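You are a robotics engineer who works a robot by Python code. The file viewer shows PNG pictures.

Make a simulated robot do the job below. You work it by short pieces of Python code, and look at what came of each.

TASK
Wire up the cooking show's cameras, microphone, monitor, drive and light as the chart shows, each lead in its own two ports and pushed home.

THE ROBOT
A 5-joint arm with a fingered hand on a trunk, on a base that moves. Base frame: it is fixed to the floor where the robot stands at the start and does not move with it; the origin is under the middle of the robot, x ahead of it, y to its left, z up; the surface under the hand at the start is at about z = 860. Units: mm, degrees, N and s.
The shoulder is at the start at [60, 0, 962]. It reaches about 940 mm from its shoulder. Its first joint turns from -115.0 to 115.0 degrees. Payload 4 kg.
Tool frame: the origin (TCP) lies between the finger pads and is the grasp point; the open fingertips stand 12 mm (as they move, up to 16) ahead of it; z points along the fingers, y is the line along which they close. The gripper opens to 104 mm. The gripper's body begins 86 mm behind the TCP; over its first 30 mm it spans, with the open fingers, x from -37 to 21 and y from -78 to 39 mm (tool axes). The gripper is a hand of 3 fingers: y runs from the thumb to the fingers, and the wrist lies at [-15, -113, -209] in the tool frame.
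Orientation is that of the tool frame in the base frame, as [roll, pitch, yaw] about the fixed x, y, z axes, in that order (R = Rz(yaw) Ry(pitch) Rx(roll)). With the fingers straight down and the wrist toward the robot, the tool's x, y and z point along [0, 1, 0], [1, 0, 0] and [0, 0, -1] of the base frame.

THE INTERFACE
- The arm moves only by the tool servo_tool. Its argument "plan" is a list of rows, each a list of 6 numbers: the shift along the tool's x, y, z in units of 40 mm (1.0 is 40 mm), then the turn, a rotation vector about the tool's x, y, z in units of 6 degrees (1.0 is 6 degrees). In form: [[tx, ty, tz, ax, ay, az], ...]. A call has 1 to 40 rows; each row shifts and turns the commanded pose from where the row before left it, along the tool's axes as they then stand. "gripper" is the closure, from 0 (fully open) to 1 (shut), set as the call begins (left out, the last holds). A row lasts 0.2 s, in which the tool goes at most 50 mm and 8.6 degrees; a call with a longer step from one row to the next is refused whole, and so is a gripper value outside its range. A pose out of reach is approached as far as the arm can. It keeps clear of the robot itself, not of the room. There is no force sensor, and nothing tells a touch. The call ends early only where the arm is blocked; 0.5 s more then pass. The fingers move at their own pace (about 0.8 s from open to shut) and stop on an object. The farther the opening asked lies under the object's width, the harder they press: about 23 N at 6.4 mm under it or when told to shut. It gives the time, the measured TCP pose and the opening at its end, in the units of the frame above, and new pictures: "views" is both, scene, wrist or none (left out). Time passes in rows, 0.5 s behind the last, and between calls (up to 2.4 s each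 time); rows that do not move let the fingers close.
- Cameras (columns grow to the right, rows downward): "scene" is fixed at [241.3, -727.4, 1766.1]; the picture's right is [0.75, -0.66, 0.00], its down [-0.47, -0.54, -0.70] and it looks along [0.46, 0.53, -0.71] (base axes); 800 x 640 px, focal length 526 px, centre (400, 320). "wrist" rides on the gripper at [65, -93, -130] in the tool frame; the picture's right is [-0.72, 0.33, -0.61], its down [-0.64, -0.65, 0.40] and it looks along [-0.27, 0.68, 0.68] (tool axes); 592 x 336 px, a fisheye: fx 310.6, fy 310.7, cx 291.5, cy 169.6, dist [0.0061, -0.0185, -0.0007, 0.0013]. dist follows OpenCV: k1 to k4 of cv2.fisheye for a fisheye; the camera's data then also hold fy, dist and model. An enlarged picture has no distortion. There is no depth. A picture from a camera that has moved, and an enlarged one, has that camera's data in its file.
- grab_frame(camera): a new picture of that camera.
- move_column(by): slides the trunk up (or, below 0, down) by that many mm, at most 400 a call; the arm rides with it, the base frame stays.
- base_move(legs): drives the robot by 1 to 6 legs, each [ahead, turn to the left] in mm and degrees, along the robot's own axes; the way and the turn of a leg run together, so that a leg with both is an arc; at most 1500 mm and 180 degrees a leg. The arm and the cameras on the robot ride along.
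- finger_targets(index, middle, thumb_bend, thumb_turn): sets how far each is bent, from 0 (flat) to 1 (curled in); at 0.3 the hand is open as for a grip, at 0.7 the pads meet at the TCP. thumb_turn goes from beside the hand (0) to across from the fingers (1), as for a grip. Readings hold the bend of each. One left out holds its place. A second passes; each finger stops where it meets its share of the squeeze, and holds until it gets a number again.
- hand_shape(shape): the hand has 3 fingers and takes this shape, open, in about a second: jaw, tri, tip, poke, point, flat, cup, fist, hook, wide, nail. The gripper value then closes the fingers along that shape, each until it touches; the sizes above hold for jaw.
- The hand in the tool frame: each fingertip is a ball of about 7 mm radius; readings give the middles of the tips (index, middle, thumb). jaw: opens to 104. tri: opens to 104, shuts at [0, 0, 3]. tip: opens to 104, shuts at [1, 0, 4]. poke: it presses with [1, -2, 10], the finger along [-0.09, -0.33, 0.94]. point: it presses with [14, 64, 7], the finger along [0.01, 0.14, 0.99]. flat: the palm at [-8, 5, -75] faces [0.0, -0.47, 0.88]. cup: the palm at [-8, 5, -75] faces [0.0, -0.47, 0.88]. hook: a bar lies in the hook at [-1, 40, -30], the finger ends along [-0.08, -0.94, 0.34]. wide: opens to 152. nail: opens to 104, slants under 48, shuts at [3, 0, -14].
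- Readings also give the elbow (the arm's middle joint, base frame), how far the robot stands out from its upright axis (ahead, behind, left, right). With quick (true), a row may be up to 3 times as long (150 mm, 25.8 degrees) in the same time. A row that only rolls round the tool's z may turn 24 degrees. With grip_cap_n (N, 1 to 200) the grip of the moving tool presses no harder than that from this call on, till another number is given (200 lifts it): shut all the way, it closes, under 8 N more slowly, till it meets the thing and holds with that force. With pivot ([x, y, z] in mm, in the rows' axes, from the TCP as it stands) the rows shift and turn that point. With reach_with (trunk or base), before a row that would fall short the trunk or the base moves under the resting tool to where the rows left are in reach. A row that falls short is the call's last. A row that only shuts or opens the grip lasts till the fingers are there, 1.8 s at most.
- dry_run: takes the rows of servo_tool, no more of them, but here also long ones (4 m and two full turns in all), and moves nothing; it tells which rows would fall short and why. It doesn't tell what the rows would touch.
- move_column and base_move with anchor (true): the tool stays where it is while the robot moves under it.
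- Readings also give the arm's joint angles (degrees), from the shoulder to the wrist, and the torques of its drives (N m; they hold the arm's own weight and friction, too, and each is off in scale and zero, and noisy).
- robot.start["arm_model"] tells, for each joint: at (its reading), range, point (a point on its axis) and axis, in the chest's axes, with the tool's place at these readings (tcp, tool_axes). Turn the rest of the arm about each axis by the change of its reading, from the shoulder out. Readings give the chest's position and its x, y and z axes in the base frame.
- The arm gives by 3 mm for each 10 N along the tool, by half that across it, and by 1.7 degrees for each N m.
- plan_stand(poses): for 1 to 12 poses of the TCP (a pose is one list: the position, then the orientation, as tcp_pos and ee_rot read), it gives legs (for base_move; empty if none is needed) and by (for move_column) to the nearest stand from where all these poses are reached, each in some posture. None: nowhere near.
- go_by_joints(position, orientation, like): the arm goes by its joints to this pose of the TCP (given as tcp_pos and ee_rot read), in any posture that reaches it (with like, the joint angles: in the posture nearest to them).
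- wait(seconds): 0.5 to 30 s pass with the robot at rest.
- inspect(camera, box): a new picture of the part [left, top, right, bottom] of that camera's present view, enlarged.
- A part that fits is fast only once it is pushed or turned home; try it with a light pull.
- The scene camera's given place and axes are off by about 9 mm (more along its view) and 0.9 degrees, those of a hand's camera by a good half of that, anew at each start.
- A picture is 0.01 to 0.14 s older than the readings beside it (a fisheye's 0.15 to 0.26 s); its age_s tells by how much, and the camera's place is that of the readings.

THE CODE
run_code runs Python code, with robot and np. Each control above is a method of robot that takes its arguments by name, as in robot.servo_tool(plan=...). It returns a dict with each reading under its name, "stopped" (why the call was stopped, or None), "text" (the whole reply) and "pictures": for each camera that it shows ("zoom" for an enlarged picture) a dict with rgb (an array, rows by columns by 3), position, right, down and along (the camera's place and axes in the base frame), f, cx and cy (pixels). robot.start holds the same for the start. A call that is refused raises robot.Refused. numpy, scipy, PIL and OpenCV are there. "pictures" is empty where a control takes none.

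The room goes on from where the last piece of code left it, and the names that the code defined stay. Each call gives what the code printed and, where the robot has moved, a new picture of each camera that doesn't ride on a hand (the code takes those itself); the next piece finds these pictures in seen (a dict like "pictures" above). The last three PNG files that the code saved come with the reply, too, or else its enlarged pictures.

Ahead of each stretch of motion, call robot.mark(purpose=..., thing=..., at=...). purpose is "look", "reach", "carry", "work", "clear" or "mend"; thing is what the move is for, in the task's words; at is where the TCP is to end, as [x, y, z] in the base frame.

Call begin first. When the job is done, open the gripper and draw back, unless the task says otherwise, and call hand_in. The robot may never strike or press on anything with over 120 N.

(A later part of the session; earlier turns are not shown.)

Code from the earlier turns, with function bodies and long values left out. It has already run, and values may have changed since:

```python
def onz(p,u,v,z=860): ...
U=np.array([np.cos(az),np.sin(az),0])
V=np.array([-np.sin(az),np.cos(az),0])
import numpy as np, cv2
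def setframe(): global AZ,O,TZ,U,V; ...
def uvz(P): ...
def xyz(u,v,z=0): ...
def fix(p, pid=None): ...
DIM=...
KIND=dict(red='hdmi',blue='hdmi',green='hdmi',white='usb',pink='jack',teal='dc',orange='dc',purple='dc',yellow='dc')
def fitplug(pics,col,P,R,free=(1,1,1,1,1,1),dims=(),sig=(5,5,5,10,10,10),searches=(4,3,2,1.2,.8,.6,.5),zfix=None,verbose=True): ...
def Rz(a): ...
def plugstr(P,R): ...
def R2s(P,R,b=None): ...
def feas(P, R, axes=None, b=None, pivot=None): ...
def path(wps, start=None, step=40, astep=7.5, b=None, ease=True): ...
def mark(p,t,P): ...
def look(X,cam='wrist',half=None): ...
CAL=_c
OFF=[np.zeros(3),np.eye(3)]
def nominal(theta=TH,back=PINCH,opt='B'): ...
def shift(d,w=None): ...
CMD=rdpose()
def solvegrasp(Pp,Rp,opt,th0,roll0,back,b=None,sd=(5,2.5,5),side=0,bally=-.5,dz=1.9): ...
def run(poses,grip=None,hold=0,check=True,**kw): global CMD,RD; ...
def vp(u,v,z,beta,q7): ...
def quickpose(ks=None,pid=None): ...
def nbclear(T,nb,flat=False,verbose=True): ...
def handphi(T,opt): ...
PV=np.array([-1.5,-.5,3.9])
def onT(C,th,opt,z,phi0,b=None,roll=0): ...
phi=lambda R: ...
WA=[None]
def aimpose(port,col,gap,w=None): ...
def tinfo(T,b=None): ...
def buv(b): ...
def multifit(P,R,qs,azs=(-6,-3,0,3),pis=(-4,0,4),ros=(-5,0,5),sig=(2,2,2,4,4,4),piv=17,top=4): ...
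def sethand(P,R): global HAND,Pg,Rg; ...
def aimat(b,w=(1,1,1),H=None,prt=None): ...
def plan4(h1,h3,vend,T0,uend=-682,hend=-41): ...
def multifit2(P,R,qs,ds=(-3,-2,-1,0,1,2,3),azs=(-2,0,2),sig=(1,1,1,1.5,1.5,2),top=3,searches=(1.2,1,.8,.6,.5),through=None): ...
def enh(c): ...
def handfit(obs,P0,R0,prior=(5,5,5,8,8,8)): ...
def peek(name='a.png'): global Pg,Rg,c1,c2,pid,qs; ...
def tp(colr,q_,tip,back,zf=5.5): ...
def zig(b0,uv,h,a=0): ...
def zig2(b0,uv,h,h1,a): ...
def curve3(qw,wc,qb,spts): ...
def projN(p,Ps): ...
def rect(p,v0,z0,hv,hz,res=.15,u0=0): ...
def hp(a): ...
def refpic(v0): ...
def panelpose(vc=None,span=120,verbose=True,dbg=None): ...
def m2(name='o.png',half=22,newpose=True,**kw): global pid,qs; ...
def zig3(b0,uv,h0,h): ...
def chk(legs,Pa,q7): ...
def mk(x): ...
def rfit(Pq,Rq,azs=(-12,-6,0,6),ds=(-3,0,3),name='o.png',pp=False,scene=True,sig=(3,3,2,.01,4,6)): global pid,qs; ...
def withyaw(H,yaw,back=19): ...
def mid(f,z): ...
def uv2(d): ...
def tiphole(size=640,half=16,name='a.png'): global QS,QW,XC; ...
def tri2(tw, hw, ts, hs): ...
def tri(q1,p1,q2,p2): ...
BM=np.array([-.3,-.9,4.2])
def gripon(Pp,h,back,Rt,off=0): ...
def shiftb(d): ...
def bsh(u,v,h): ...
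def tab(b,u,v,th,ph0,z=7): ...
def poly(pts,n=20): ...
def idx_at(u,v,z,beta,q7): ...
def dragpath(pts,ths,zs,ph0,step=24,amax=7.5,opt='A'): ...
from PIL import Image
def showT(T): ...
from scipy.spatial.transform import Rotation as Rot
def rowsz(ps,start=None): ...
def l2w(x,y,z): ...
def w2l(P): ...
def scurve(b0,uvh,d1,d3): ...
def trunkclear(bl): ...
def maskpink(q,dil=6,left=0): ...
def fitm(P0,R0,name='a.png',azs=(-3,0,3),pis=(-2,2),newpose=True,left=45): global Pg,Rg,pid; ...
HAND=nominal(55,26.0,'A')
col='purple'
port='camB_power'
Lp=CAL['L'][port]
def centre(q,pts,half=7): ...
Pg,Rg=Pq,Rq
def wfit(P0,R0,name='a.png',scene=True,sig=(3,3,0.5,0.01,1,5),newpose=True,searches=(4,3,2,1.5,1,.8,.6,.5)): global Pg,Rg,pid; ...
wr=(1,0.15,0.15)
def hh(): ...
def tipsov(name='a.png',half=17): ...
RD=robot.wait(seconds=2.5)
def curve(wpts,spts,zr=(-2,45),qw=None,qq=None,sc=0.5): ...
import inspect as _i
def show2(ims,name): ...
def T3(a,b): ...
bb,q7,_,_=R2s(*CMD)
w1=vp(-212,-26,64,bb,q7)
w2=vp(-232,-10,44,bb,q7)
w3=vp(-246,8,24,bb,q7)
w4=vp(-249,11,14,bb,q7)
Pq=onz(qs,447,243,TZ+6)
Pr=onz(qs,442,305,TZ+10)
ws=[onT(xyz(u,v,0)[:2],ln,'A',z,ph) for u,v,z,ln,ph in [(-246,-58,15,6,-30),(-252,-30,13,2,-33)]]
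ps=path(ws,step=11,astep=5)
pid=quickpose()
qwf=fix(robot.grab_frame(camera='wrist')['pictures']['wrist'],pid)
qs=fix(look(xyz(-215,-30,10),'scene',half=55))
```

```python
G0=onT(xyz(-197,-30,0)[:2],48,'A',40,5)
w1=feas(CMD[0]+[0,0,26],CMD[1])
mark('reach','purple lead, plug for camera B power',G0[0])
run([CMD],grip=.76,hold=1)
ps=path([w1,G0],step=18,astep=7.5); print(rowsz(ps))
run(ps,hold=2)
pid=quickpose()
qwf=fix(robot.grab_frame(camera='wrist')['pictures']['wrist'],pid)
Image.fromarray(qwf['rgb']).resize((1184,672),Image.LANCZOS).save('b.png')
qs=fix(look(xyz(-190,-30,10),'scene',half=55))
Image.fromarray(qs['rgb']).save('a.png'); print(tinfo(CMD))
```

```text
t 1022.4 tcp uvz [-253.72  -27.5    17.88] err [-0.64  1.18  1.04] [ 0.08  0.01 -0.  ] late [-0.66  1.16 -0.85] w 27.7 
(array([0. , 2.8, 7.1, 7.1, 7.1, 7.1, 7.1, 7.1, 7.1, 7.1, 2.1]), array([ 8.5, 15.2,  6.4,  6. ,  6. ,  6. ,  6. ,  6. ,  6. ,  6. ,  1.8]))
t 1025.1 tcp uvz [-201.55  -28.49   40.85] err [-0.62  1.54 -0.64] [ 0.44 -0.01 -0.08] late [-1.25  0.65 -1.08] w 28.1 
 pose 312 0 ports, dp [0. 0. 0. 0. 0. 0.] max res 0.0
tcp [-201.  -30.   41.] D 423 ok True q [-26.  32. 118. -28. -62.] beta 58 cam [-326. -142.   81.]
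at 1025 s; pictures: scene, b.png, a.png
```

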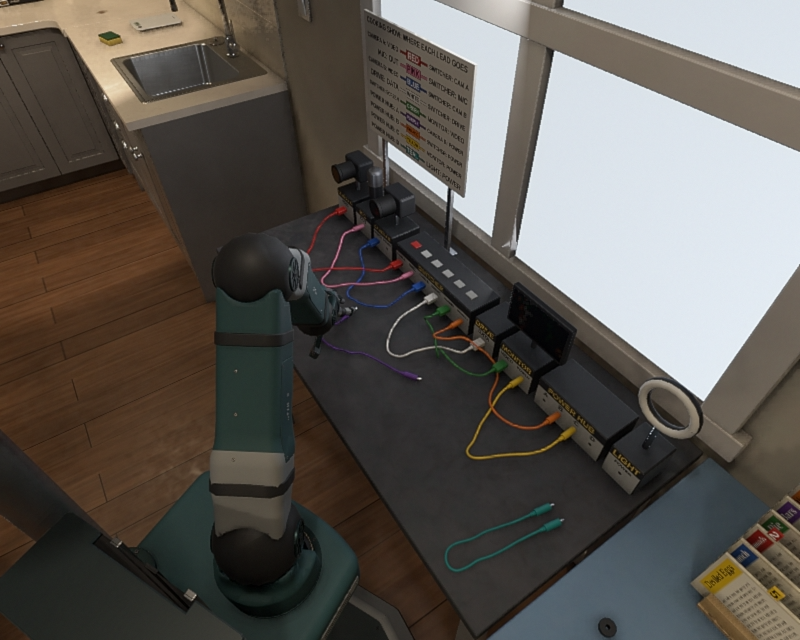

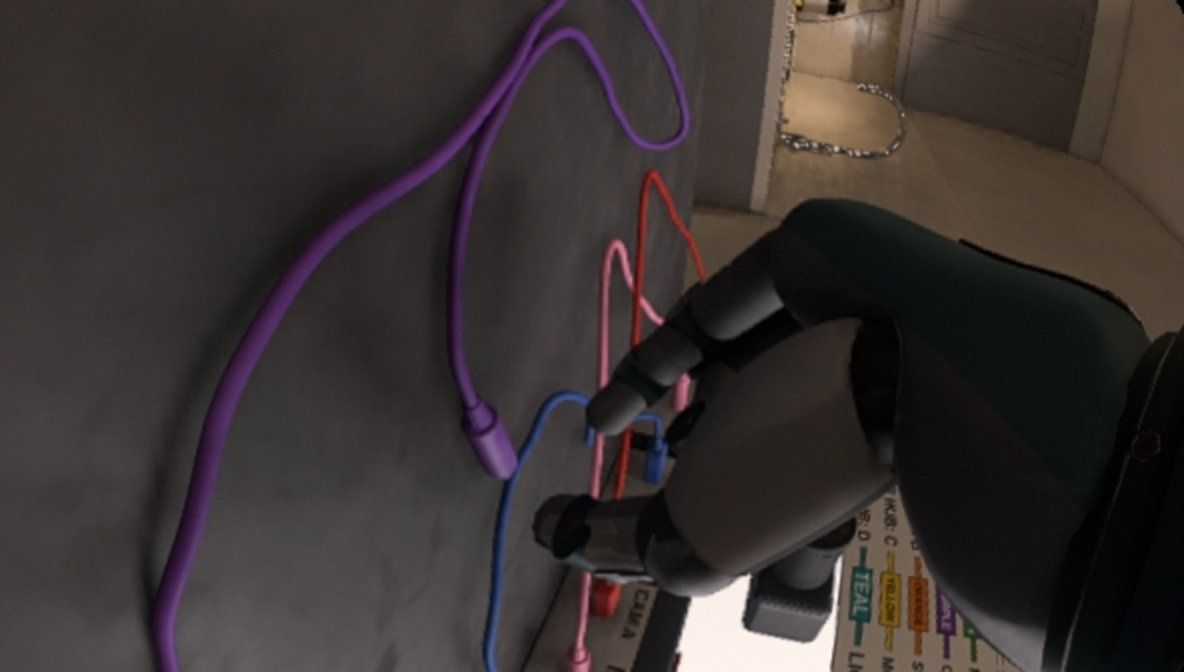

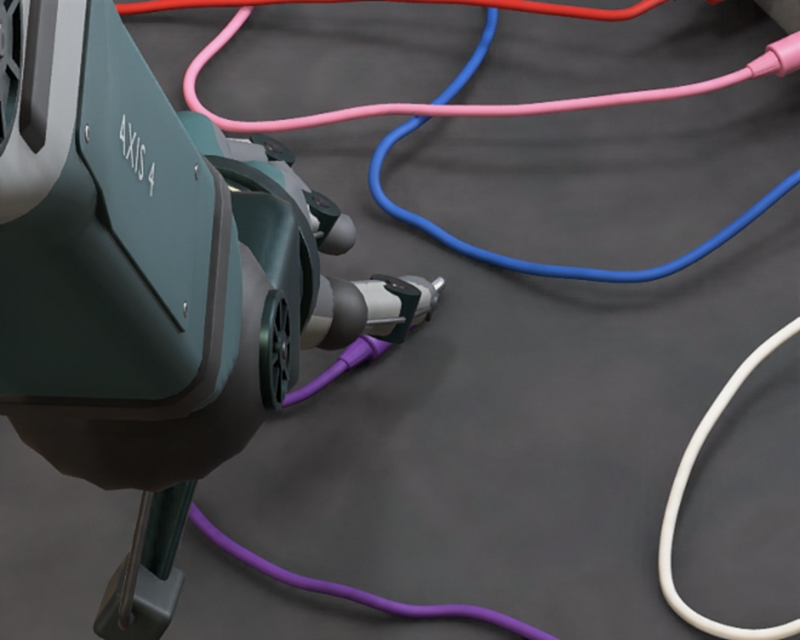

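```python
print(col,port,Lp,DIM[KIND[col]])
tipP=onz(qs,441,282,TZ+5.8); rear=onz(qs,368,348,TZ+5.8); d=tipP-rear; print(uvz(tipP),uvz(rear))
R0=Rz(np.degrees(np.arctan2(d[1],d[0]))); P0=tipP-9*R0[:,0]
wfit(P0,R0,newpose=False)
print(plugstr(Pg,Rg))
cv=curve([(580,400),(560,398),(542,415),(525,455),(508,500),(497,560),(490,660)],[(380,160),(376,190),(395,210),(425,226),(460,248),(500,263),(550,273),(620,277),(680,265)])
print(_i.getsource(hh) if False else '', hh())
```

```text
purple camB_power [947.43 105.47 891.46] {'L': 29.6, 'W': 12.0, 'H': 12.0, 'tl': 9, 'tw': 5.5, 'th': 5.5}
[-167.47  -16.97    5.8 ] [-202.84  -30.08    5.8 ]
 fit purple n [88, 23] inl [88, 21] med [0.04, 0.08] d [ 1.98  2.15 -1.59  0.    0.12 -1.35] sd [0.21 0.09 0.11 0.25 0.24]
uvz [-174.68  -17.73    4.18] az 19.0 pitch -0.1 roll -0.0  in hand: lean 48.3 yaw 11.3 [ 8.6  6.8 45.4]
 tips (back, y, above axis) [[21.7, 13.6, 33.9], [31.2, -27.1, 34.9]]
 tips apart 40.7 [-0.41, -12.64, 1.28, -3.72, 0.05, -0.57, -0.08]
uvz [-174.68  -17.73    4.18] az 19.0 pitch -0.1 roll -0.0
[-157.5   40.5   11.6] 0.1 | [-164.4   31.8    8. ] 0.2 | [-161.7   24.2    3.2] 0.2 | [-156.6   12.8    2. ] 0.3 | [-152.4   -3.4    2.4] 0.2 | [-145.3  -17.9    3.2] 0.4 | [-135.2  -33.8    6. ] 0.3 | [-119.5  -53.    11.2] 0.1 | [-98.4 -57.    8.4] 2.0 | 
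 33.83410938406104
at 1025 s; pictures: a.png
```

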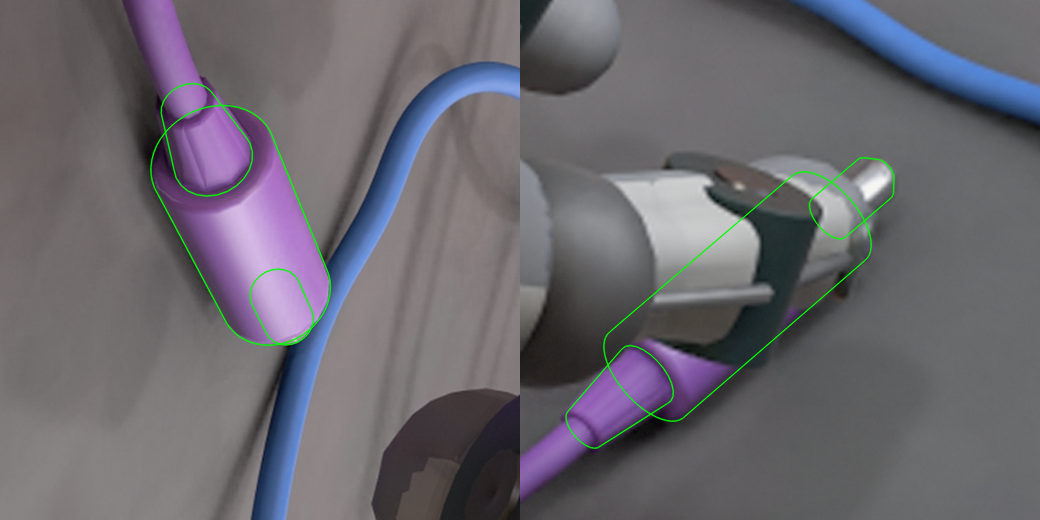

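```python
Psave,Rsave,Hsave=Pg.copy(),Rg.copy(),HAND
print(WA,OFF,PV,BM)
for ln in (44,48,52,56):
    HAND=nominal(ln,15,'A')
    T=aimpose(port,col,3,wr); T=T[0] if isinstance(T[0],tuple) else T
    showT(T); print(ln,'nb',nbclear(T,'camB_video',flat=True))
HAND=Hsave
G,_=solvegrasp(Psave,Rsave,'A',51,-1.5,15,dz=-.2,sd=(1.0,1,5)); showT(G); print(handphi(G,'A'))
def tipsuv(T=None):
    R=Rot.from_euler('xyz',RD['ee_rot'],degrees=True).as_matrix()
    return [uvz(np.array(RD['tcp_pos'])+R@np.array(t)).round(1) for t in np.array(RD['fingertips'])[[0,2]]]
print(tipsuv()); print(uvz(G[0]+G[1]@PV),uvz(G[0]+G[1]@BM))
```

```text
[None] [array([-0.,  0., -0.]), array([[1., 0., 0.],
       [0., 1., 0.],
       [0., 0., 1.]])] [-1.5 -0.5  3.9] [-0.3 -0.9  4.2]
 aim uvz [-12.01 106.62  31.31] az 0.2 pitch -0.1 roll 3.5 640
tcp [-29. 107.  36.] D 640 ok True q [-22.  62.  59.   1. -55.] beta 58 cam [-166.   10.   80.] z [ 0.69  0.05 -0.72] y [-0.    1.    0.06] x [-0.72  0.04 -0.69]
44 nb {'body': (np.float64(11.0), 'idx2'), 'boot': (np.float64(15.0), 'idx2'), 'cord': (np.float64(16.3), 'idx2'), 'table': (np.float64(24.4), 'th1')}
 aim uvz [-12.01 106.58  31.33] az 0.5 pitch -0.2 roll 8.3 626
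tcp [-30. 107.  36.] D 626 ok True q [-22.  61.  65.  -9. -55.] beta 64 cam [-168.    7.   62.] z [ 0.74  0.1  -0.66] y [-0.01  0.99  0.14] x [-0.67  0.1  -0.73]
48 nb {'body': (np.float64(12.5), 'idx2'), 'boot': (np.float64(16.7), 'idx2'), 'cord': (np.float64(18.0), 'idx2'), 'table': (np.float64(23.5), 'th1')}
 aim uvz [-12.01 106.51  31.34] az 0.9 pitch -0.3 roll 13.6 613
tcp [-30. 106.  36.] D 613 ok True q [-22.  61.  69. -20. -54.] beta 70 cam [-170.    5.   44.] z [ 0.78  0.16 -0.6 ] y [-0.01  0.97  0.24] x [-0.62  0.18 -0.76]
52 nb {'body': (np.float64(14.3), 'idx2'), 'boot': (np.float64(18.6), 'idx2'), 'cord': (np.float64(19.9), 'idx2'), 'table': (np.float64(22.5), 'th1')}
 aim uvz [-12.   106.39  31.34] az 1.6 pitch -0.3 roll 19.6 605
tcp [-30. 105.  36.] D 605 ok True q [-22.  62.  72. -31. -53.] beta 77 cam [-171.    6.   24.] z [ 0.82  0.21 -0.53] y [-0.03  0.94  0.34] x [-0.57  0.26 -0.78]
56 nb {'body': (np.float64(16.4), 'idx2'), 'boot': (np.float64(20.8), 'idx2'), 'cord': (np.float64(22.1), 'idx2'), 'table': (np.float64(21.4), 'th1')}
 grasp lean 51.2 roll -1.3 yaw -10.6 {'ok': True, 'q': array([-25.76,  39.14, 116.17, -36.2 , -63.09]), 'D': 430, 'beta': np.float64(60.9), 'eps': np.float64(0.0)} cam z 38
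tcp [-192.  -23.    8.] D 430 ok True q [-26.  39. 116. -36. -63.] beta 61 cam [-318. -137.   38.] z [ 0.77  0.13 -0.63] y [-0.15  0.99  0.02] x [-0.62 -0.07 -0.78]
8.441309958919902
[array([-199.8,   -8.5,   39.4]), array([-195.8,  -49. ,   40. ])]
[-187.75  -22.47    6.6 ] [-188.21  -22.92    5.47]
at 1025 s; pictures: none, as the robot has not moved
```

```python
G=(G[0]+np.array([0,0,0.2]),G[1])
Gm=feas(G[0]+np.array([0,0,15]),G[1])
ps=path([Gm,G],step=12); print(rowsz(ps))
mark('reach','purple lead, plug for camera B power',G[0])
run(ps,grip=.78,hold=2)
wfit(Psave,Rsave,scene=False,sig=(3,3,2,0.01,.3,4)); print(tipsuv())
```

```text
(array([0.8, 1.5, 1.1, 0.1, 0. ]), array([4.8, 9.6, 9.5, 9.6, 2.9]))
t 1026.8 tcp uvz [-189.79  -21.62    9.  ] err [1.96 0.97 0.91] [-0.04  0.12 -0.07] late [ 1.17  1.06 -1.43] w 21.0 
 pose 313 0 ports, dp [0. 0. 0. 0. 0. 0.] max res 0.0
 fit purple n [77] inl [77] med [0.04] d [1.52 0.2  1.07 0.   0.01 0.03] sd [0.66 0.29 0.12 0.19 0.48]
uvz [-173.32  -17.04    5.24] az 19.0 pitch -0.1 roll -0.0  in hand: lean 51.4 yaw 10.7 [-7.7  2.1 15.6]
 tips (back, y, above axis) [[10.7, 15.5, 1.1], [17.4, -21.7, 2.3]]
 tips apart 37.2 [0.82, -12.24, 1.26, -2.65, 0.06, -0.22, -0.08]
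[array([-190.4,   -4.8,    8.3]), array([-184.8,  -41.5,    8.6])]
at 1027 s; pictures: scene, a.png
```

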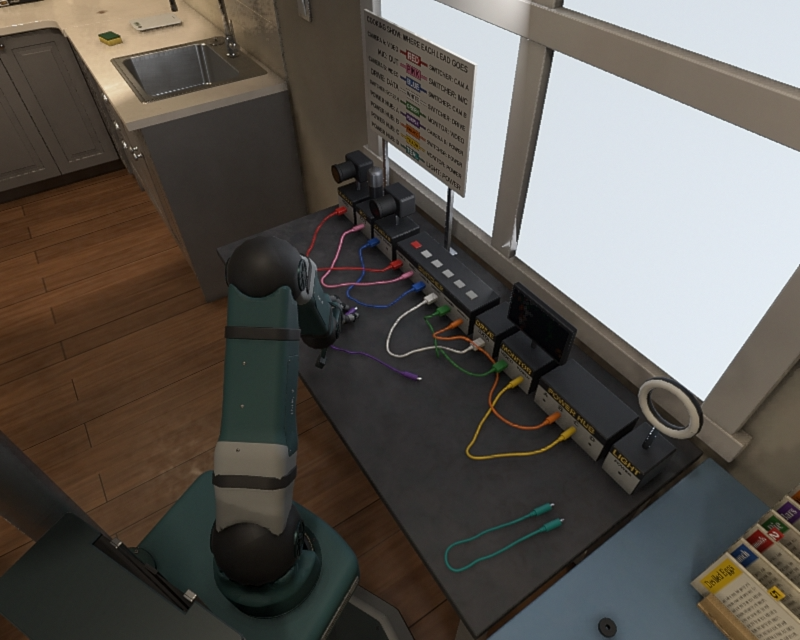

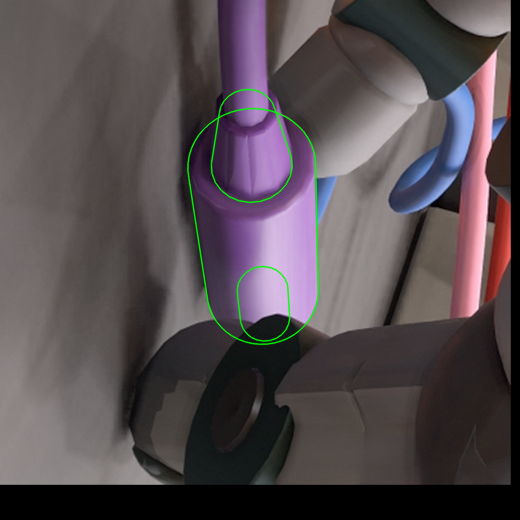

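```python
T=(CMD[0]-1.2*U+1.0*V,CMD[1])
run([T],grip=.935,hold=4,grip_cap_n=6)
R0=Rz(AZ+12); wfit(Pg-1.0*V,R0,scene=False,sig=(3,3,2,0.01,.5,6)); print(tipsuv())
qz=fix(look(xyz(-160,-10,3),'wrist',half=60),pid); qs=fix(look(xyz(-165,-10,3),'scene',half=20))
show2([qz['rgb'],qs['rgb']],'b.png')
```

```text
t 1028.3 tcp uvz [-193.2   -21.98    8.57] err [-0.24 -0.39  0.48] [ 0.16 -0.08  0.19] late [-1.31 -0.78 -0.97] w 9.7 
 pose 314 0 ports, dp [0. 0. 0. 0. 0. 0.] max res 0.0
 fit purple n [47] inl [47] med [0.03] d [-2.4   0.87 -0.72  0.   -0.12  3.17] sd [0.74 0.49 0.16 0.46 1.4 ]
uvz [-176.04  -16.88    4.55] az 15.2 pitch 0.1 roll -0.0  in hand: lean 51.3 yaw 6.5 [-7.9  2.4 16.4]
 tips (back, y, above axis) [[14.0, 7.9, 0.6], [15.9, -13.2, 3.1]]
 tips apart 21.1 [0.18, -12.18, 1.23, -2.75, 0.08, -0.23, -0.06]
[array([-190.7,  -10.5,    6.3]), array([-187.1,  -31.4,    8.3])]
at 1028 s; pictures: scene, a.png, b.png
```

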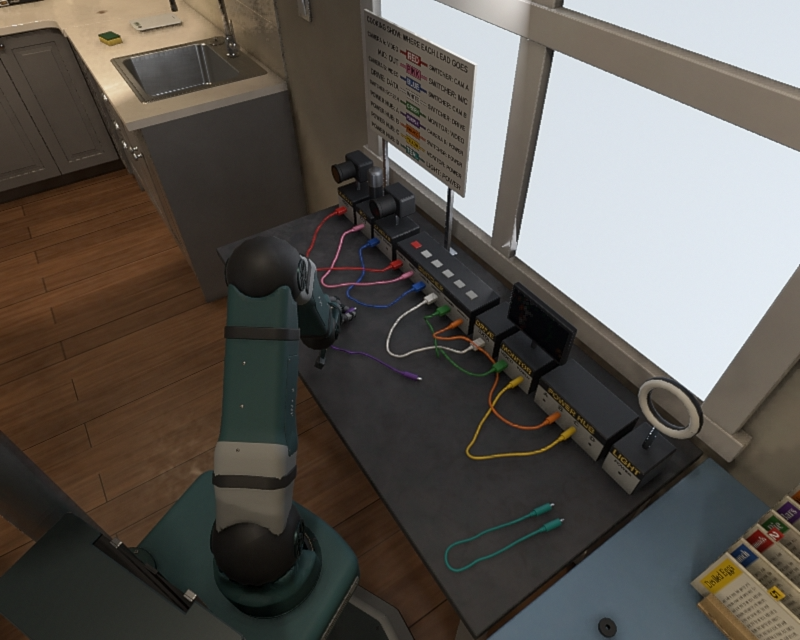

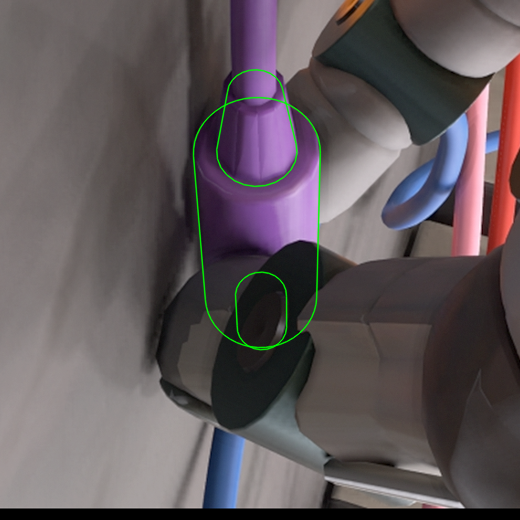

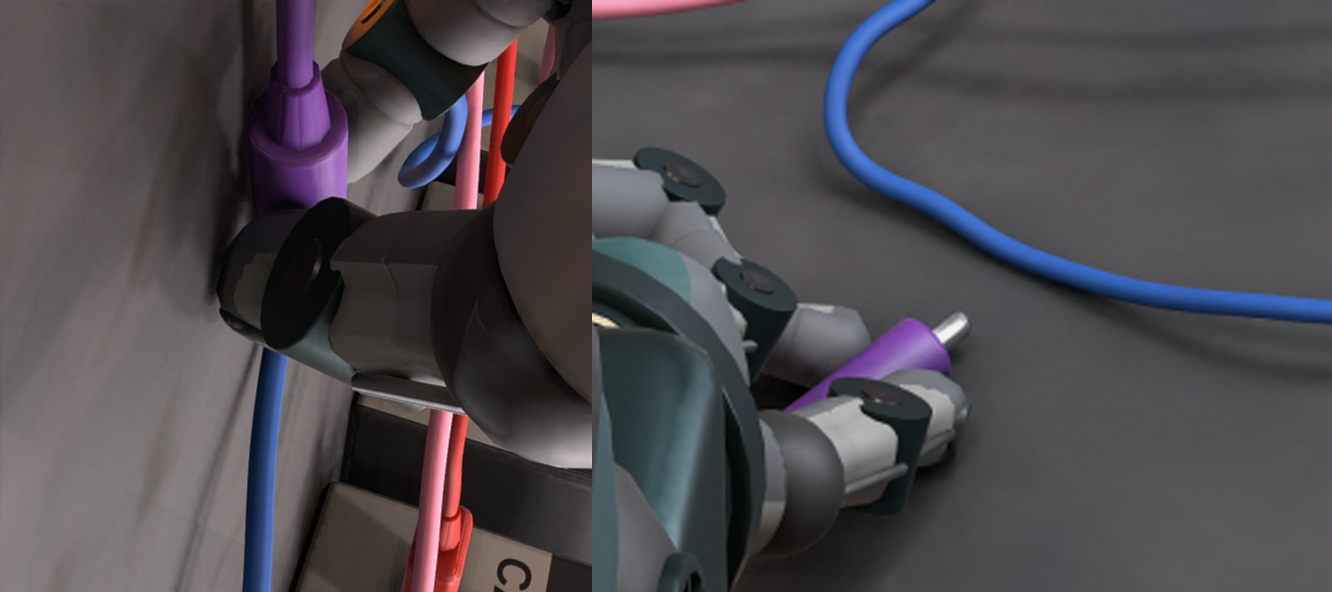

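```python
f=lambda x,y,z:uvz(onz(qs,(x-592)/.925,y/.925,TZ+z)).round(1)
print('shoulder',f(928,345,6),'tip',f(963,318,6))
print([f(*p,2.2) for p in [(875,178),(930,203),(990,242),(1060,268),(1130,286)]])
Ps,Rs=fitplug([qs,fix(look(Pg-18*Rg[:,0],'wrist',half=46),pid)],col,Pg,Rg,sig=(3,3,2,0.01,.5,6))[:2]; sethand(Ps,Rs); print(plugstr(Ps,Rs),hh())
```

```text
shoulder [-176.1  -17.7    6. ] tip [-168.2  -15.5    6. ]
[array([-161.9,   24.9,    2.2]), array([-157.3,   14.5,    2.2]), array([-153.7,    0.9,    2.2]), array([-147.2,  -10.9,    2.2]), array([-139.8,  -21. ,    2.2])]
 fit purple n [44, 49] inl [44, 49] med [0.05, 0.04] d [-0.04  0.1  -0.09  0.    0.05  0.01] sd [0.12 0.08 0.06 0.28 0.37]
uvz [-176.11  -16.78    4.45] az 15.2 pitch 0.1 roll -0.0  in hand: lean 51.4 yaw 6.5 [-7.8  2.5 16.4]
 tips (back, y, above axis) [[14.0, 7.8, 0.7], [15.9, -13.3, 3.2]]
uvz [-176.11  -16.78    4.45] az 15.2 pitch 0.1 roll -0.0 1.4861025907213594
at 1028 s; pictures: 4882_zoom.png
```

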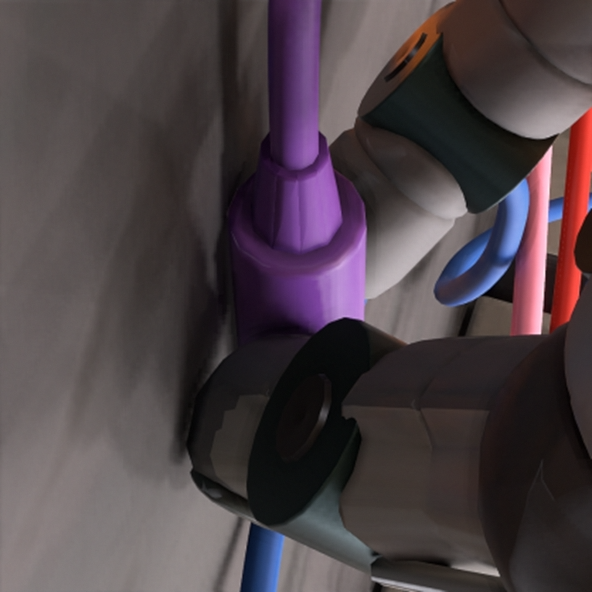

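```python
T0=CMD; d=24*U+26*V
mk=lambda dp:feas(T0[0]+dp,T0[1],pivot=BM)
ws=[mk(np.array([0,0,7.])),mk(d*.5+[0,0,8]),mk(d+[0,0,7.]),mk(d+[0,0,4.])]
mark('carry','purple lead, plug for camera B power',ws[-1][0])
run(path(ws,step=7),hold=2)
wfit(CMD[0]+CMD[1]@HAND[0],CMD[1]@HAND[1],sig=(3,3,2,0.01,3,5)); print(hh(),tipsuv())
qs=fix(look(xyz(-155,7,3),'scene',half=14)); Image.fromarray(qs['rgb']).save('b.png')
```

```text
t 1030.4 tcp uvz [-168.      5.53   11.91] err [ 0.95  1.11 -0.18] [-0.01 -0.02 -0.05] late [-0.17  2.39 -1.93] w 11.3 
 pose 315 0 ports, dp [0. 0. 0. 0. 0. 0.] max res 0.0
 fit purple n [52, 34] inl [49, 23] med [0.08, 0.16] d [-0.12 -1.59  0.05  0.   -3.54 -3.25] sd [0.15 0.14 0.1  0.47 0.52]
uvz [-151.38    7.11    8.92] az 11.6 pitch 3.5 roll -0.1  in hand: lean 47.8 yaw 3.4 [-8.1 -0.9 14.9]
 tips (back, y, above axis) [[13.3, 11.2, 0.3], [15.6, -11.2, 2.9]]
 tips apart 22.4 [-0.37, -14.13, 1.08, -3.69, 0.07, -0.67, -0.1]
1.170029005016596 [array([-166.6,   13.8,   10.6]), array([-164.6,   -8.6,   12.6])]
at 1030 s; pictures: scene, a.png, b.png
```

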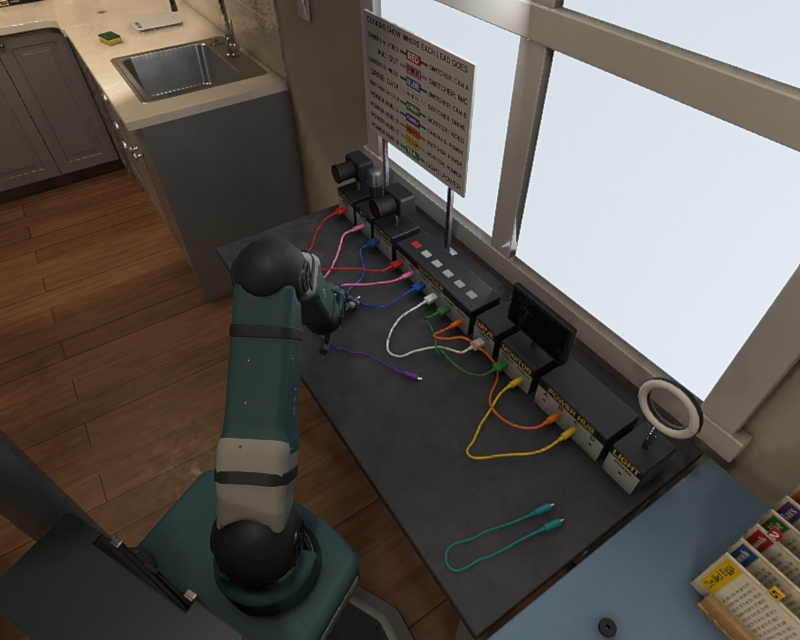

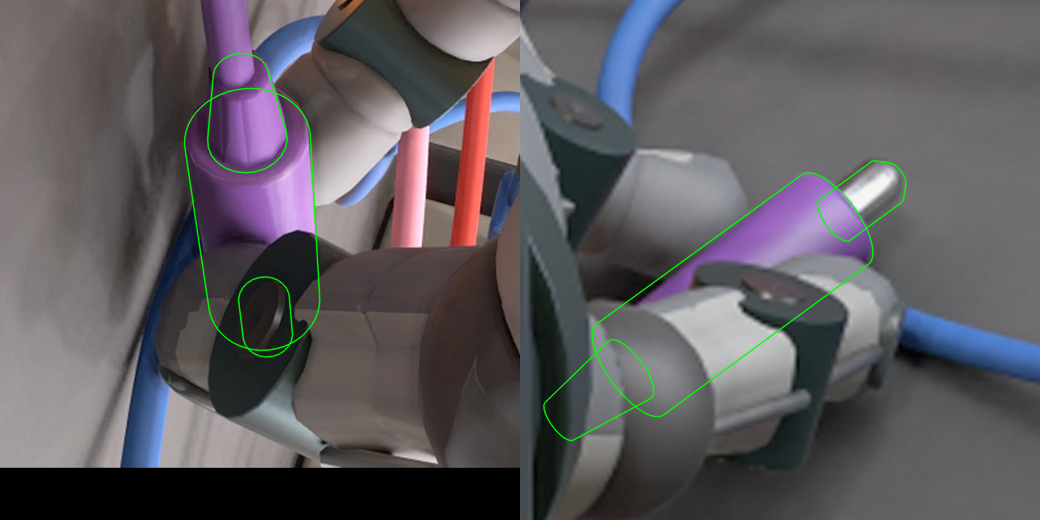

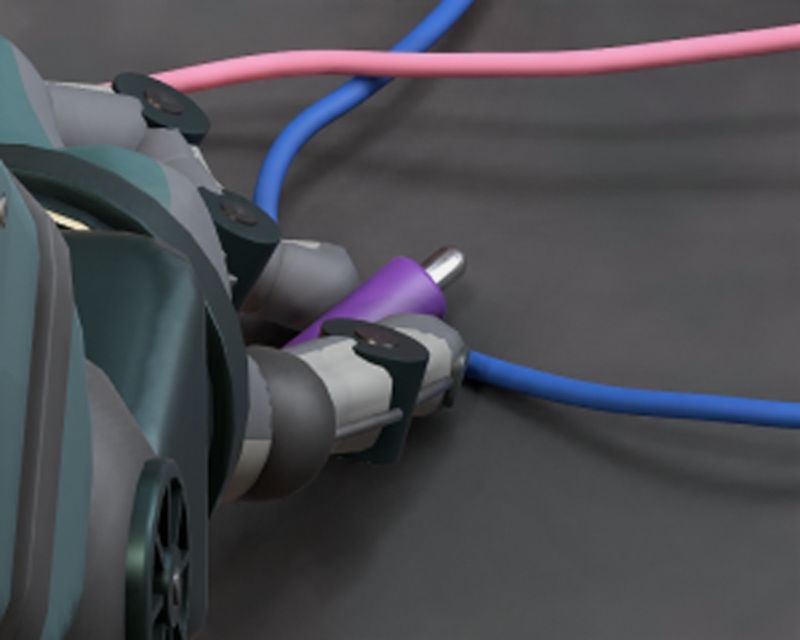

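```python
T1=mk(d+[0,0,2.]-0.7*U-0.5*V); T2=mk(d+[0,0,-0.3]-0.7*U-0.5*V)
run([T1,T2],hold=2,grip_cap_n=3)
wfit(Pg,Rg,sig=(3,3,2,0.01,4,5)); print(hh(),tipsuv())
```

```text
t 1031.3 tcp uvz [-169.34    4.55    8.26] err [0.32 0.63 0.47] [ 0.08 -0.14 -0.12] late [-0.43  1.68 -0.98] w 11.7 
 pose 316 0 ports, dp [0. 0. 0. 0. 0. 0.] max res 0.0
 fit purple n [49, 43] inl [48, 42] med [0.04, 0.09] d [-1.11 -0.76 -2.1   0.   -4.74  0.14] sd [0.13 0.11 0.1  0.53 0.53]
uvz [-152.31    6.18    7.99] az 11.8 pitch 8.3 roll -0.1  in hand: lean 43.2 yaw 3.7 [-10.5  -0.8  13.5]
 tips (back, y, above axis) [[13.9, 11.1, -1.1], [15.2, -11.2, 1.5]]
 tips apart 22.3 [-0.77, -13.35, 1.25, -2.74, 0.06, -0.26, -0.04]
-0.273780691366932 [array([-167.7,   13.5,    6. ]), array([-164.7,   -8.6,    8.1])]
at 1032 s; pictures: scene, a.png
```

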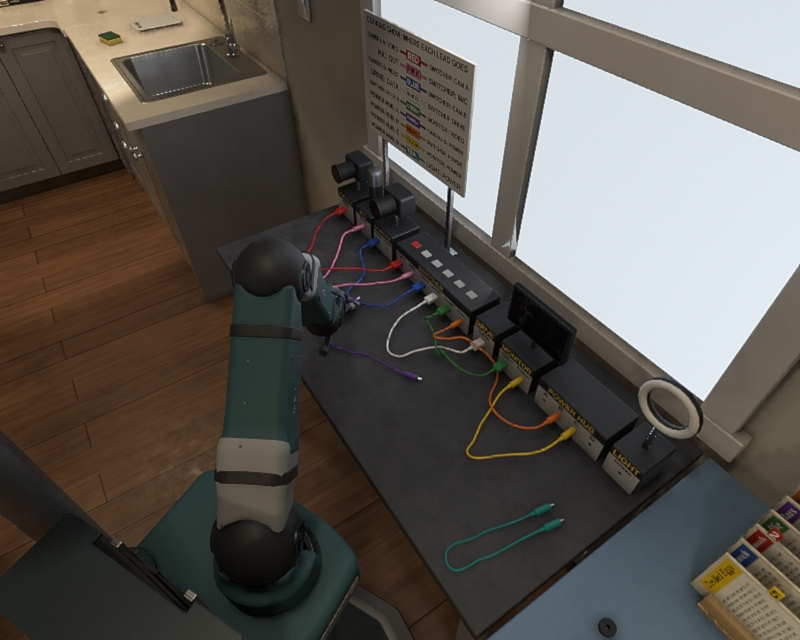

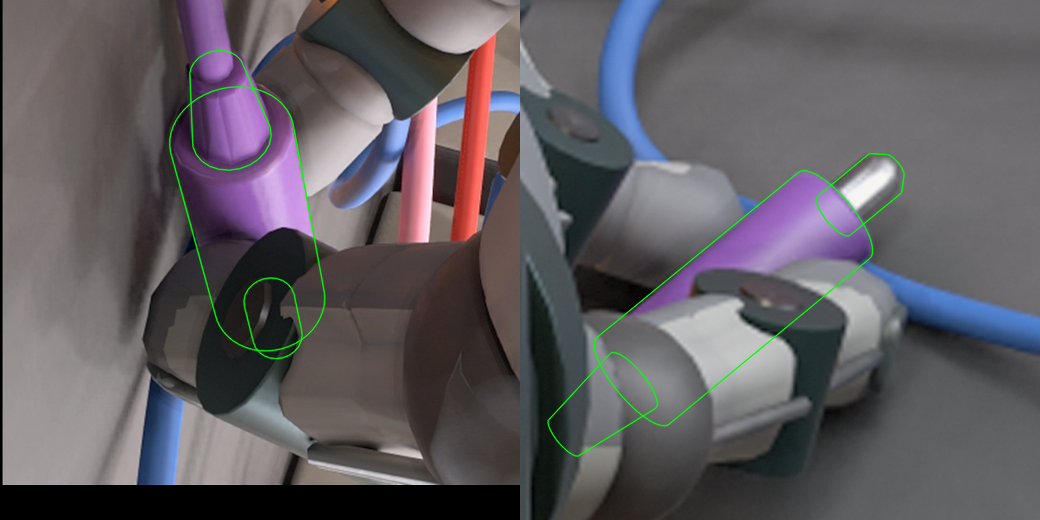

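```python
Lp=CAL['L'][port]
mark('carry','purple lead, plug for camera B power',xyz(-40,107,36))
run([CMD],hold=1,grip_cap_n=12)
T0=CMD
ws=[mk(np.array([0,0,20.])-2*U),mk(np.array([0,0,48.])+2*U+8*V)]
run(path(ws,step=10),hold=2)
wfit(CMD[0]+CMD[1]@HAND[0],CMD[1]@HAND[1],sig=(3,3,2,0.01,4,5)); print(hh(),tipsuv())
qwf=fix(robot.grab_frame(camera='wrist')['pictures']['wrist'],pid)
Image.fromarray(qwf['rgb']).resize((1184,672),Image.LANCZOS).save('b.png')
```

```text
t 1032.4 tcp uvz [-169.42    4.4     8.03] err [0.24 0.48 0.24] [ 0.05 -0.11 -0.12] late [-0.34  1.76 -0.71] w 10.9 
t 1034.7 tcp uvz [-167.96   11.96   54.9 ] err [-0.31  0.06 -0.89] [-0.04 -0.08  0.02] late [ 0.74  1.68 -0.53] w 8.4 
 pose 317 1 ports, dp [ 0.06  0.09  0.68  0.01 -0.03  0.  ] max res 0.1
 fit purple n [42, 30] inl [31, 29] med [0.05, 0.08] d [-1.78  0.94 -1.35  0.    2.04  0.95] sd [0.14 0.15 0.13 0.55 0.51]
uvz [-152.37   14.47   53.34] az 13.0 pitch 6.0 roll -0.2  in hand: lean 45.3 yaw 4.6 [-8.1  0.  13.7]
 tips (back, y, above axis) [[12.3, 10.9, -0.2], [14.0, -11.8, 1.6]]
 tips apart 22.7 [-0.1, -13.66, 1.21, -4.11, 0.05, -0.66, -0.1]
0.9688180142708235 [array([-167.8,   21.5,   51.9]), array([-164.5,   -1. ,   53.2])]
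at 1035 s; pictures: scene, a.png, b.png
```

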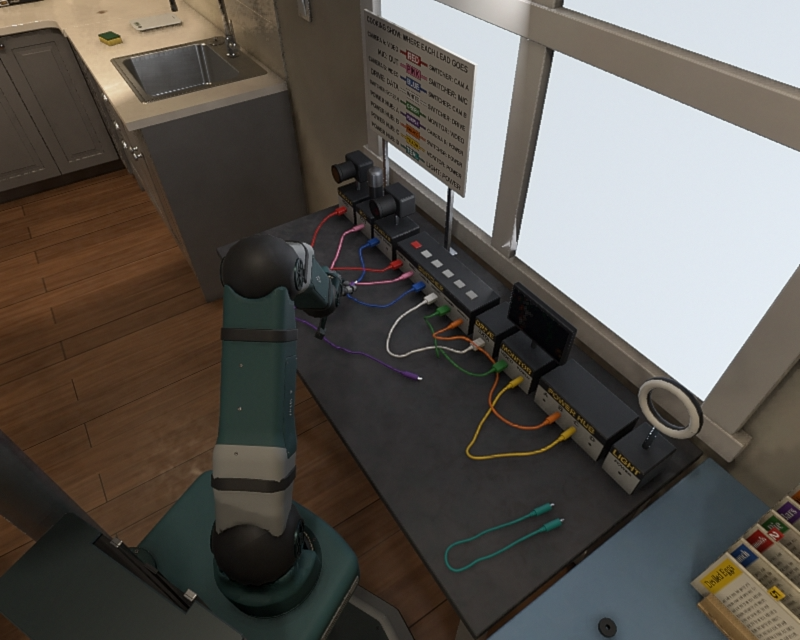

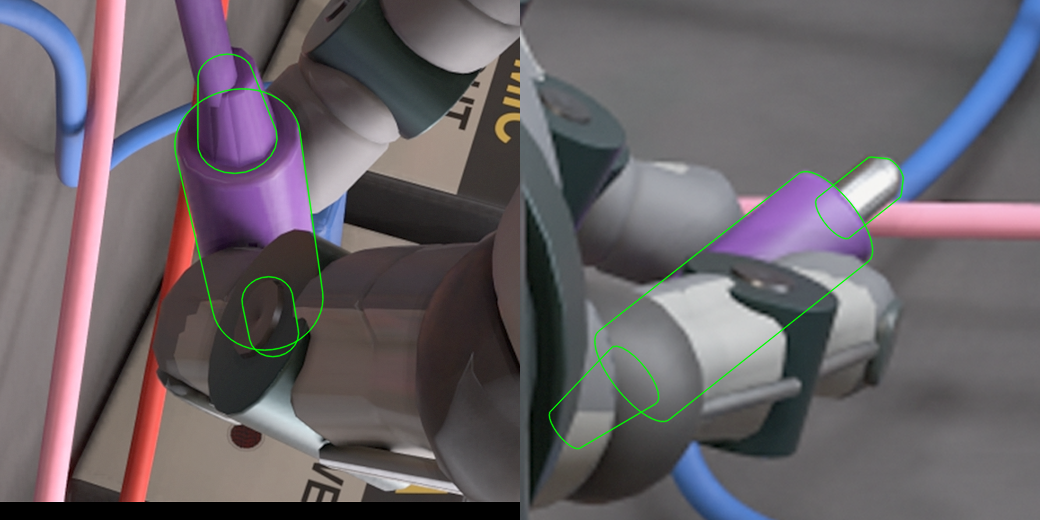

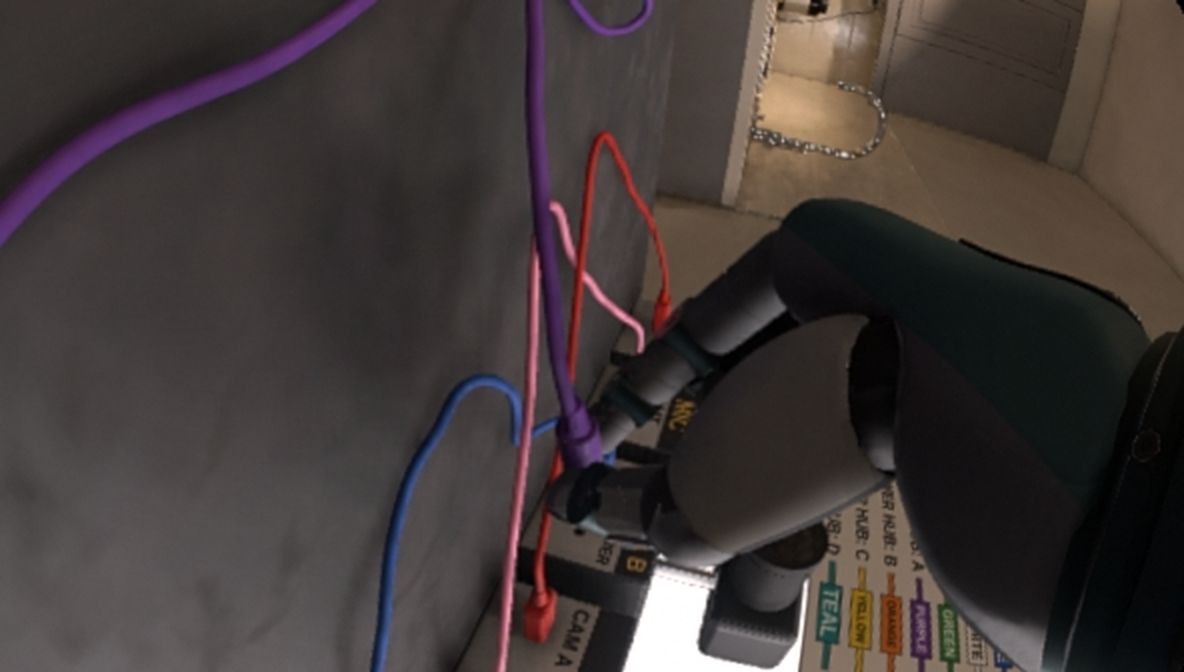

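```python
A=aimpose(port,col,7,wr); showT(A); print(nbclear(A,'camB_video',flat=True))
bb,q7,_,_=R2s(*CMD); b2,q72,_,_=R2s(*A); print(bb,q7,b2,q72)
a=uvz(A[0])
w1=vp(-110,62,60,bb+.4*(b2-bb),q7+.4*(q72-q7)); w2=vp(a[0]-22,a[1]-6,50,b2,q72); w3=vp(a[0]-7,a[1],a[2]+3,b2,q72)
ps=path([w1,w2,w3,A],step=13); print(rowsz(ps))
mark('carry','purple lead, plug for camera B power',A[0])
run(ps,hold=3); print(np.round(RD['fingertips'],1))
e=m2(); print(hh())
```

```text
aim uvz [-16.01 106.53  31.34] az 0.8 pitch -0.3 roll 14.1 620
tcp [-31. 106.  35.] D 620 ok True q [-22.  61.  67. -14. -47.] beta 66 cam [-175.   13.   59.] z [ 0.7   0.14 -0.7 ] y [0.07 0.96 0.26] x [-0.71  0.23 -0.67]
{'body': (np.float64(14.1), 'idx2'), 'boot': (np.float64(18.7), 'idx2'), 'cord': (np.float64(20.1), 'idx2'), 'table': (np.float64(21.5), 'th1')}
60.88304262629693 -63.027043060317 66.41457543709316 -46.816093686422676
(array([0.6, 1.3, 1.3, 1.3, 1.3, 1.4, 1.6, 1.8, 2. , 2. , 2. , 1.9, 0.6, 0.4, 0.2]), array([ 6.3, 12.5, 12.5, 12.5, 12.5, 12.5, 12.5, 12.5, 12.5, 12.5, 12.5, 12.5, 12.4, 12.4,  3.8]))
t 1038.4 tcp uvz [-30.89 106.87  35.63] err [0.47 0.38 0.17] [-0.02 -0.12  0.14] late [-0.45  1.12 -1.91] w 8.2 
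[[  1.3  10.9   4.4]
 [ -7.7  -2.9 -54.3]
 [ -1.  -12.3   2.7]]
 panel pose 318 7 patches, dp [ 0.16 -0.08  1.38] [ 0.03 -0.02 -0.01] rms 0.05 | ports: pose 318 0 ports, dp [0. 0. 0. 0. 0. 0.] max res 0.0
   n [54, 40] inl [53, 34] med [0.06, 0.1] uvz [-14.17 108.04  33.1 ] az 2.1 pitch 1.4 roll 14.1
   n [54, 39] inl [51, 35] med [0.07, 0.11] uvz [-14.48 108.19  33.03] az 3.1 pitch 1.2 roll 14.1
uvz [-14.17 108.04  33.1 ] az 2.1 pitch 1.4 roll 14.1  in hand: lean 44.1 yaw 6.2 [-8.8  1.3 14.6]
 tips (back, y, above axis) [[13.2, 9.6, 0.3], [15.2, -13.6, 3.1]]
TIP [-5.17  1.72  2.03] [-0.43, -18.7, 1.15, -4.87, 0.06, -0.73, -0.11]
1.4131781621438624
at 1038 s; pictures: scene, o.png
```

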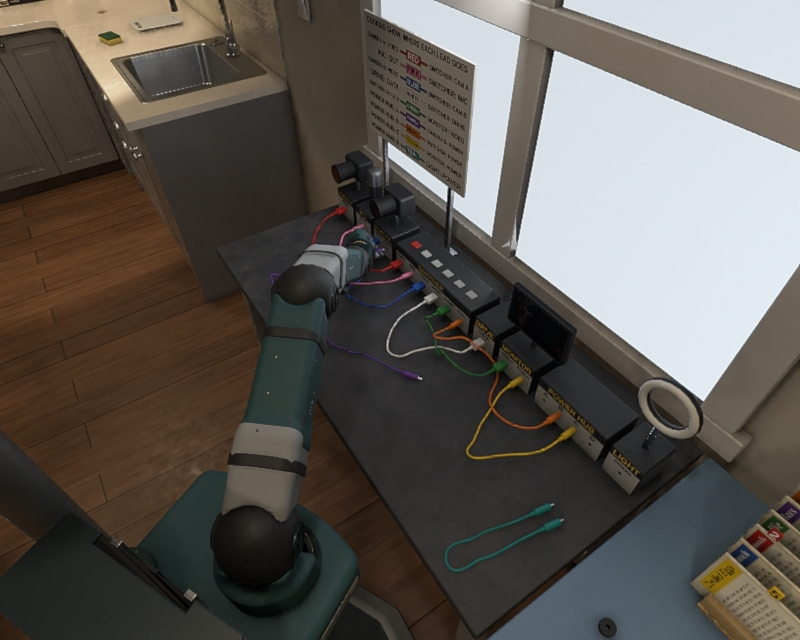

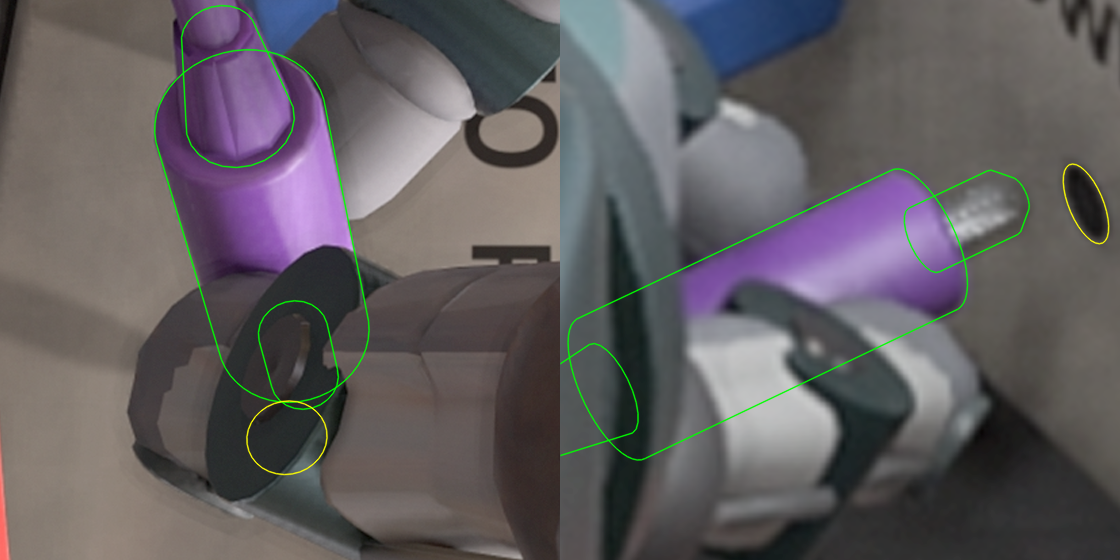

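```python
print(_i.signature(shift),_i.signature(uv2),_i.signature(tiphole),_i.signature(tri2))
T=shift(uv2(np.array([3.2,-1.7,-2.0])))
print(uvz(T[0])-uvz(CMD[0]))
run([T],hold=3); print(np.round(RD['fingertips'],1))
e=m2(); print(hh())
```

```text
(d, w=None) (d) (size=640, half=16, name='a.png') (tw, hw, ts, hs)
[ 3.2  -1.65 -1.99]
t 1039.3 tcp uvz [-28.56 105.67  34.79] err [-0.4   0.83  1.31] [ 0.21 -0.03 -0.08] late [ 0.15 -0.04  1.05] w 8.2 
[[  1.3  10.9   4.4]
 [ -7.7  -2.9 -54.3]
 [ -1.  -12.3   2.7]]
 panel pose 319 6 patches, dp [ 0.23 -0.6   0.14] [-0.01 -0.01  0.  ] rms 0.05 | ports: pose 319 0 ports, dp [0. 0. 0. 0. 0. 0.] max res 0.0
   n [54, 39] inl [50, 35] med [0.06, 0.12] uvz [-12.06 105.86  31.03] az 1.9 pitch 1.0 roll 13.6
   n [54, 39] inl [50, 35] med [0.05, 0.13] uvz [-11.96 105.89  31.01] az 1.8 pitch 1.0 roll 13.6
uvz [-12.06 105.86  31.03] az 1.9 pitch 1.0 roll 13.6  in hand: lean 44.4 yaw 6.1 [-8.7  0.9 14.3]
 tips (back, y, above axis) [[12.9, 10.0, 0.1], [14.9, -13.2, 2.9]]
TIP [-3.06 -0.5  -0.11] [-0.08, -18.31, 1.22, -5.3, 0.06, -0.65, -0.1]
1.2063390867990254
at 1039 s; pictures: scene, o.png
```

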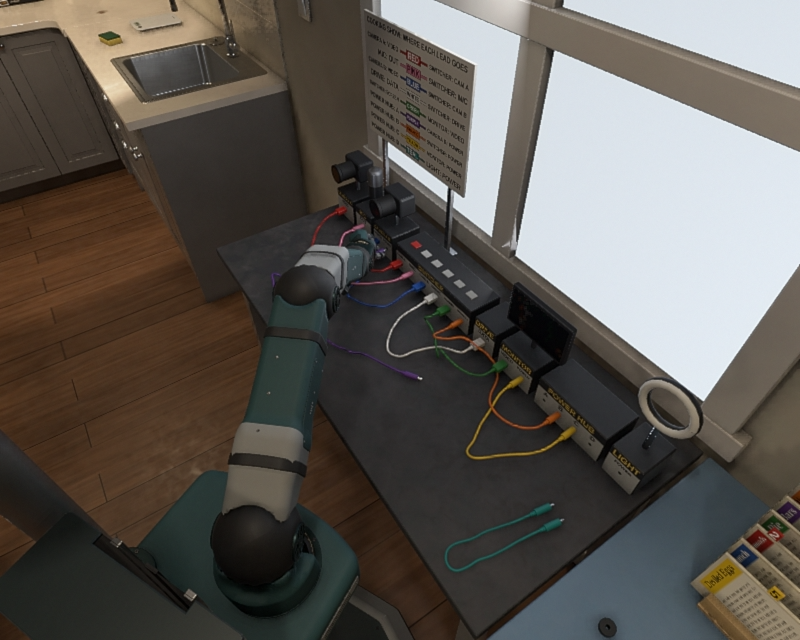

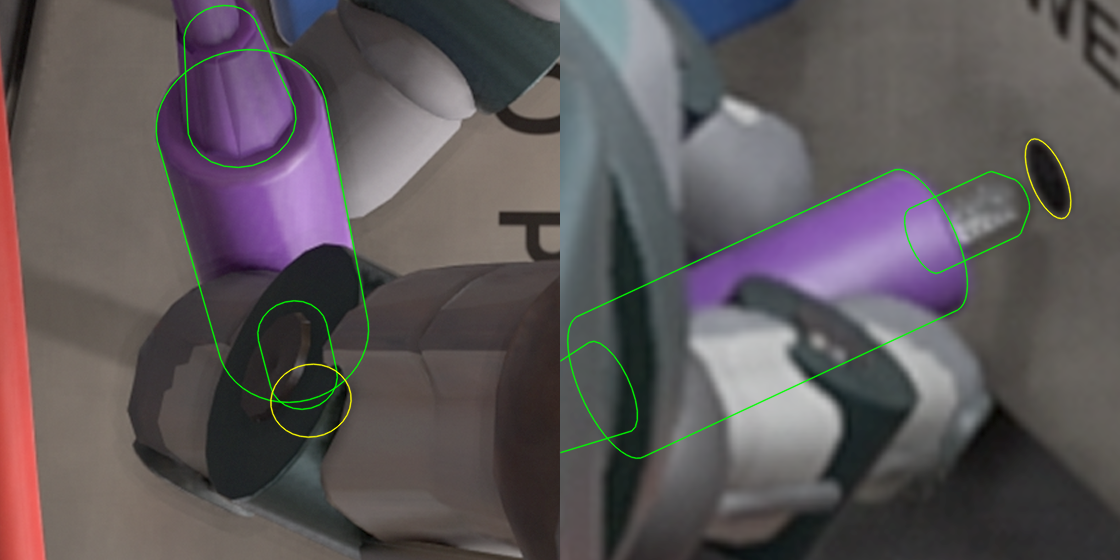

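```python
mark('work','purple lead, plug into camera B power',CMD[0]+12*U)
T0=CMD; ps=[shift(uv2(np.array([k,0.4,0.05]))) for k in (2,4,6.5,9,11.5)]
run(ps,hold=3); print(np.round(RD['fingertips'],1))
e=m2(); print(hh())
```

```text
t 1041.4 tcp uvz [-16.91 106.6   35.07] err [-0.24  1.24  1.52] [ 0.12 -0.07 -0.04] late [-2.34  1.5  -3.37] w 6.3 
[[  0.9   9.    4. ]
 [ -9.   -3.6 -51.4]
 [ -0.7 -10.1   2.7]]
 panel pose 320 8 patches, dp [-1.13 -3.42  1.87] [ 0.03 -0.02  0.06] rms 0.53 | ports: pose 320 1 ports, dp [-0.57  1.15 -0.89  0.    0.    0.  ] max res 0.1
   n [8, 0] inl [7, 0] med [0.1, None] uvz [ -4.38 103.29  33.75] az 3.8 pitch 0.7 roll 11.9
   n [7, 0] inl [7, 0] med [0.1, None] uvz [ -0.05 104.16  33.48] az -0.1 pitch 0.9 roll 11.9
uvz [ -4.38 103.29  33.75] az 3.8 pitch 0.7 roll 11.9  in hand: lean 45.1 yaw 7.8 [-7.5  0.3 11.9]
 tips (back, y, above axis) [[10.2, 8.7, -0.4], [12.6, -10.4, 1.7]]
TIP [ 4.61 -2.77  2.56] [0.75, -17.73, 1.37, -5.17, 0.05, -0.54, -0.1]
0.19328315715183256
at 1041 s; pictures: scene, o.png
```

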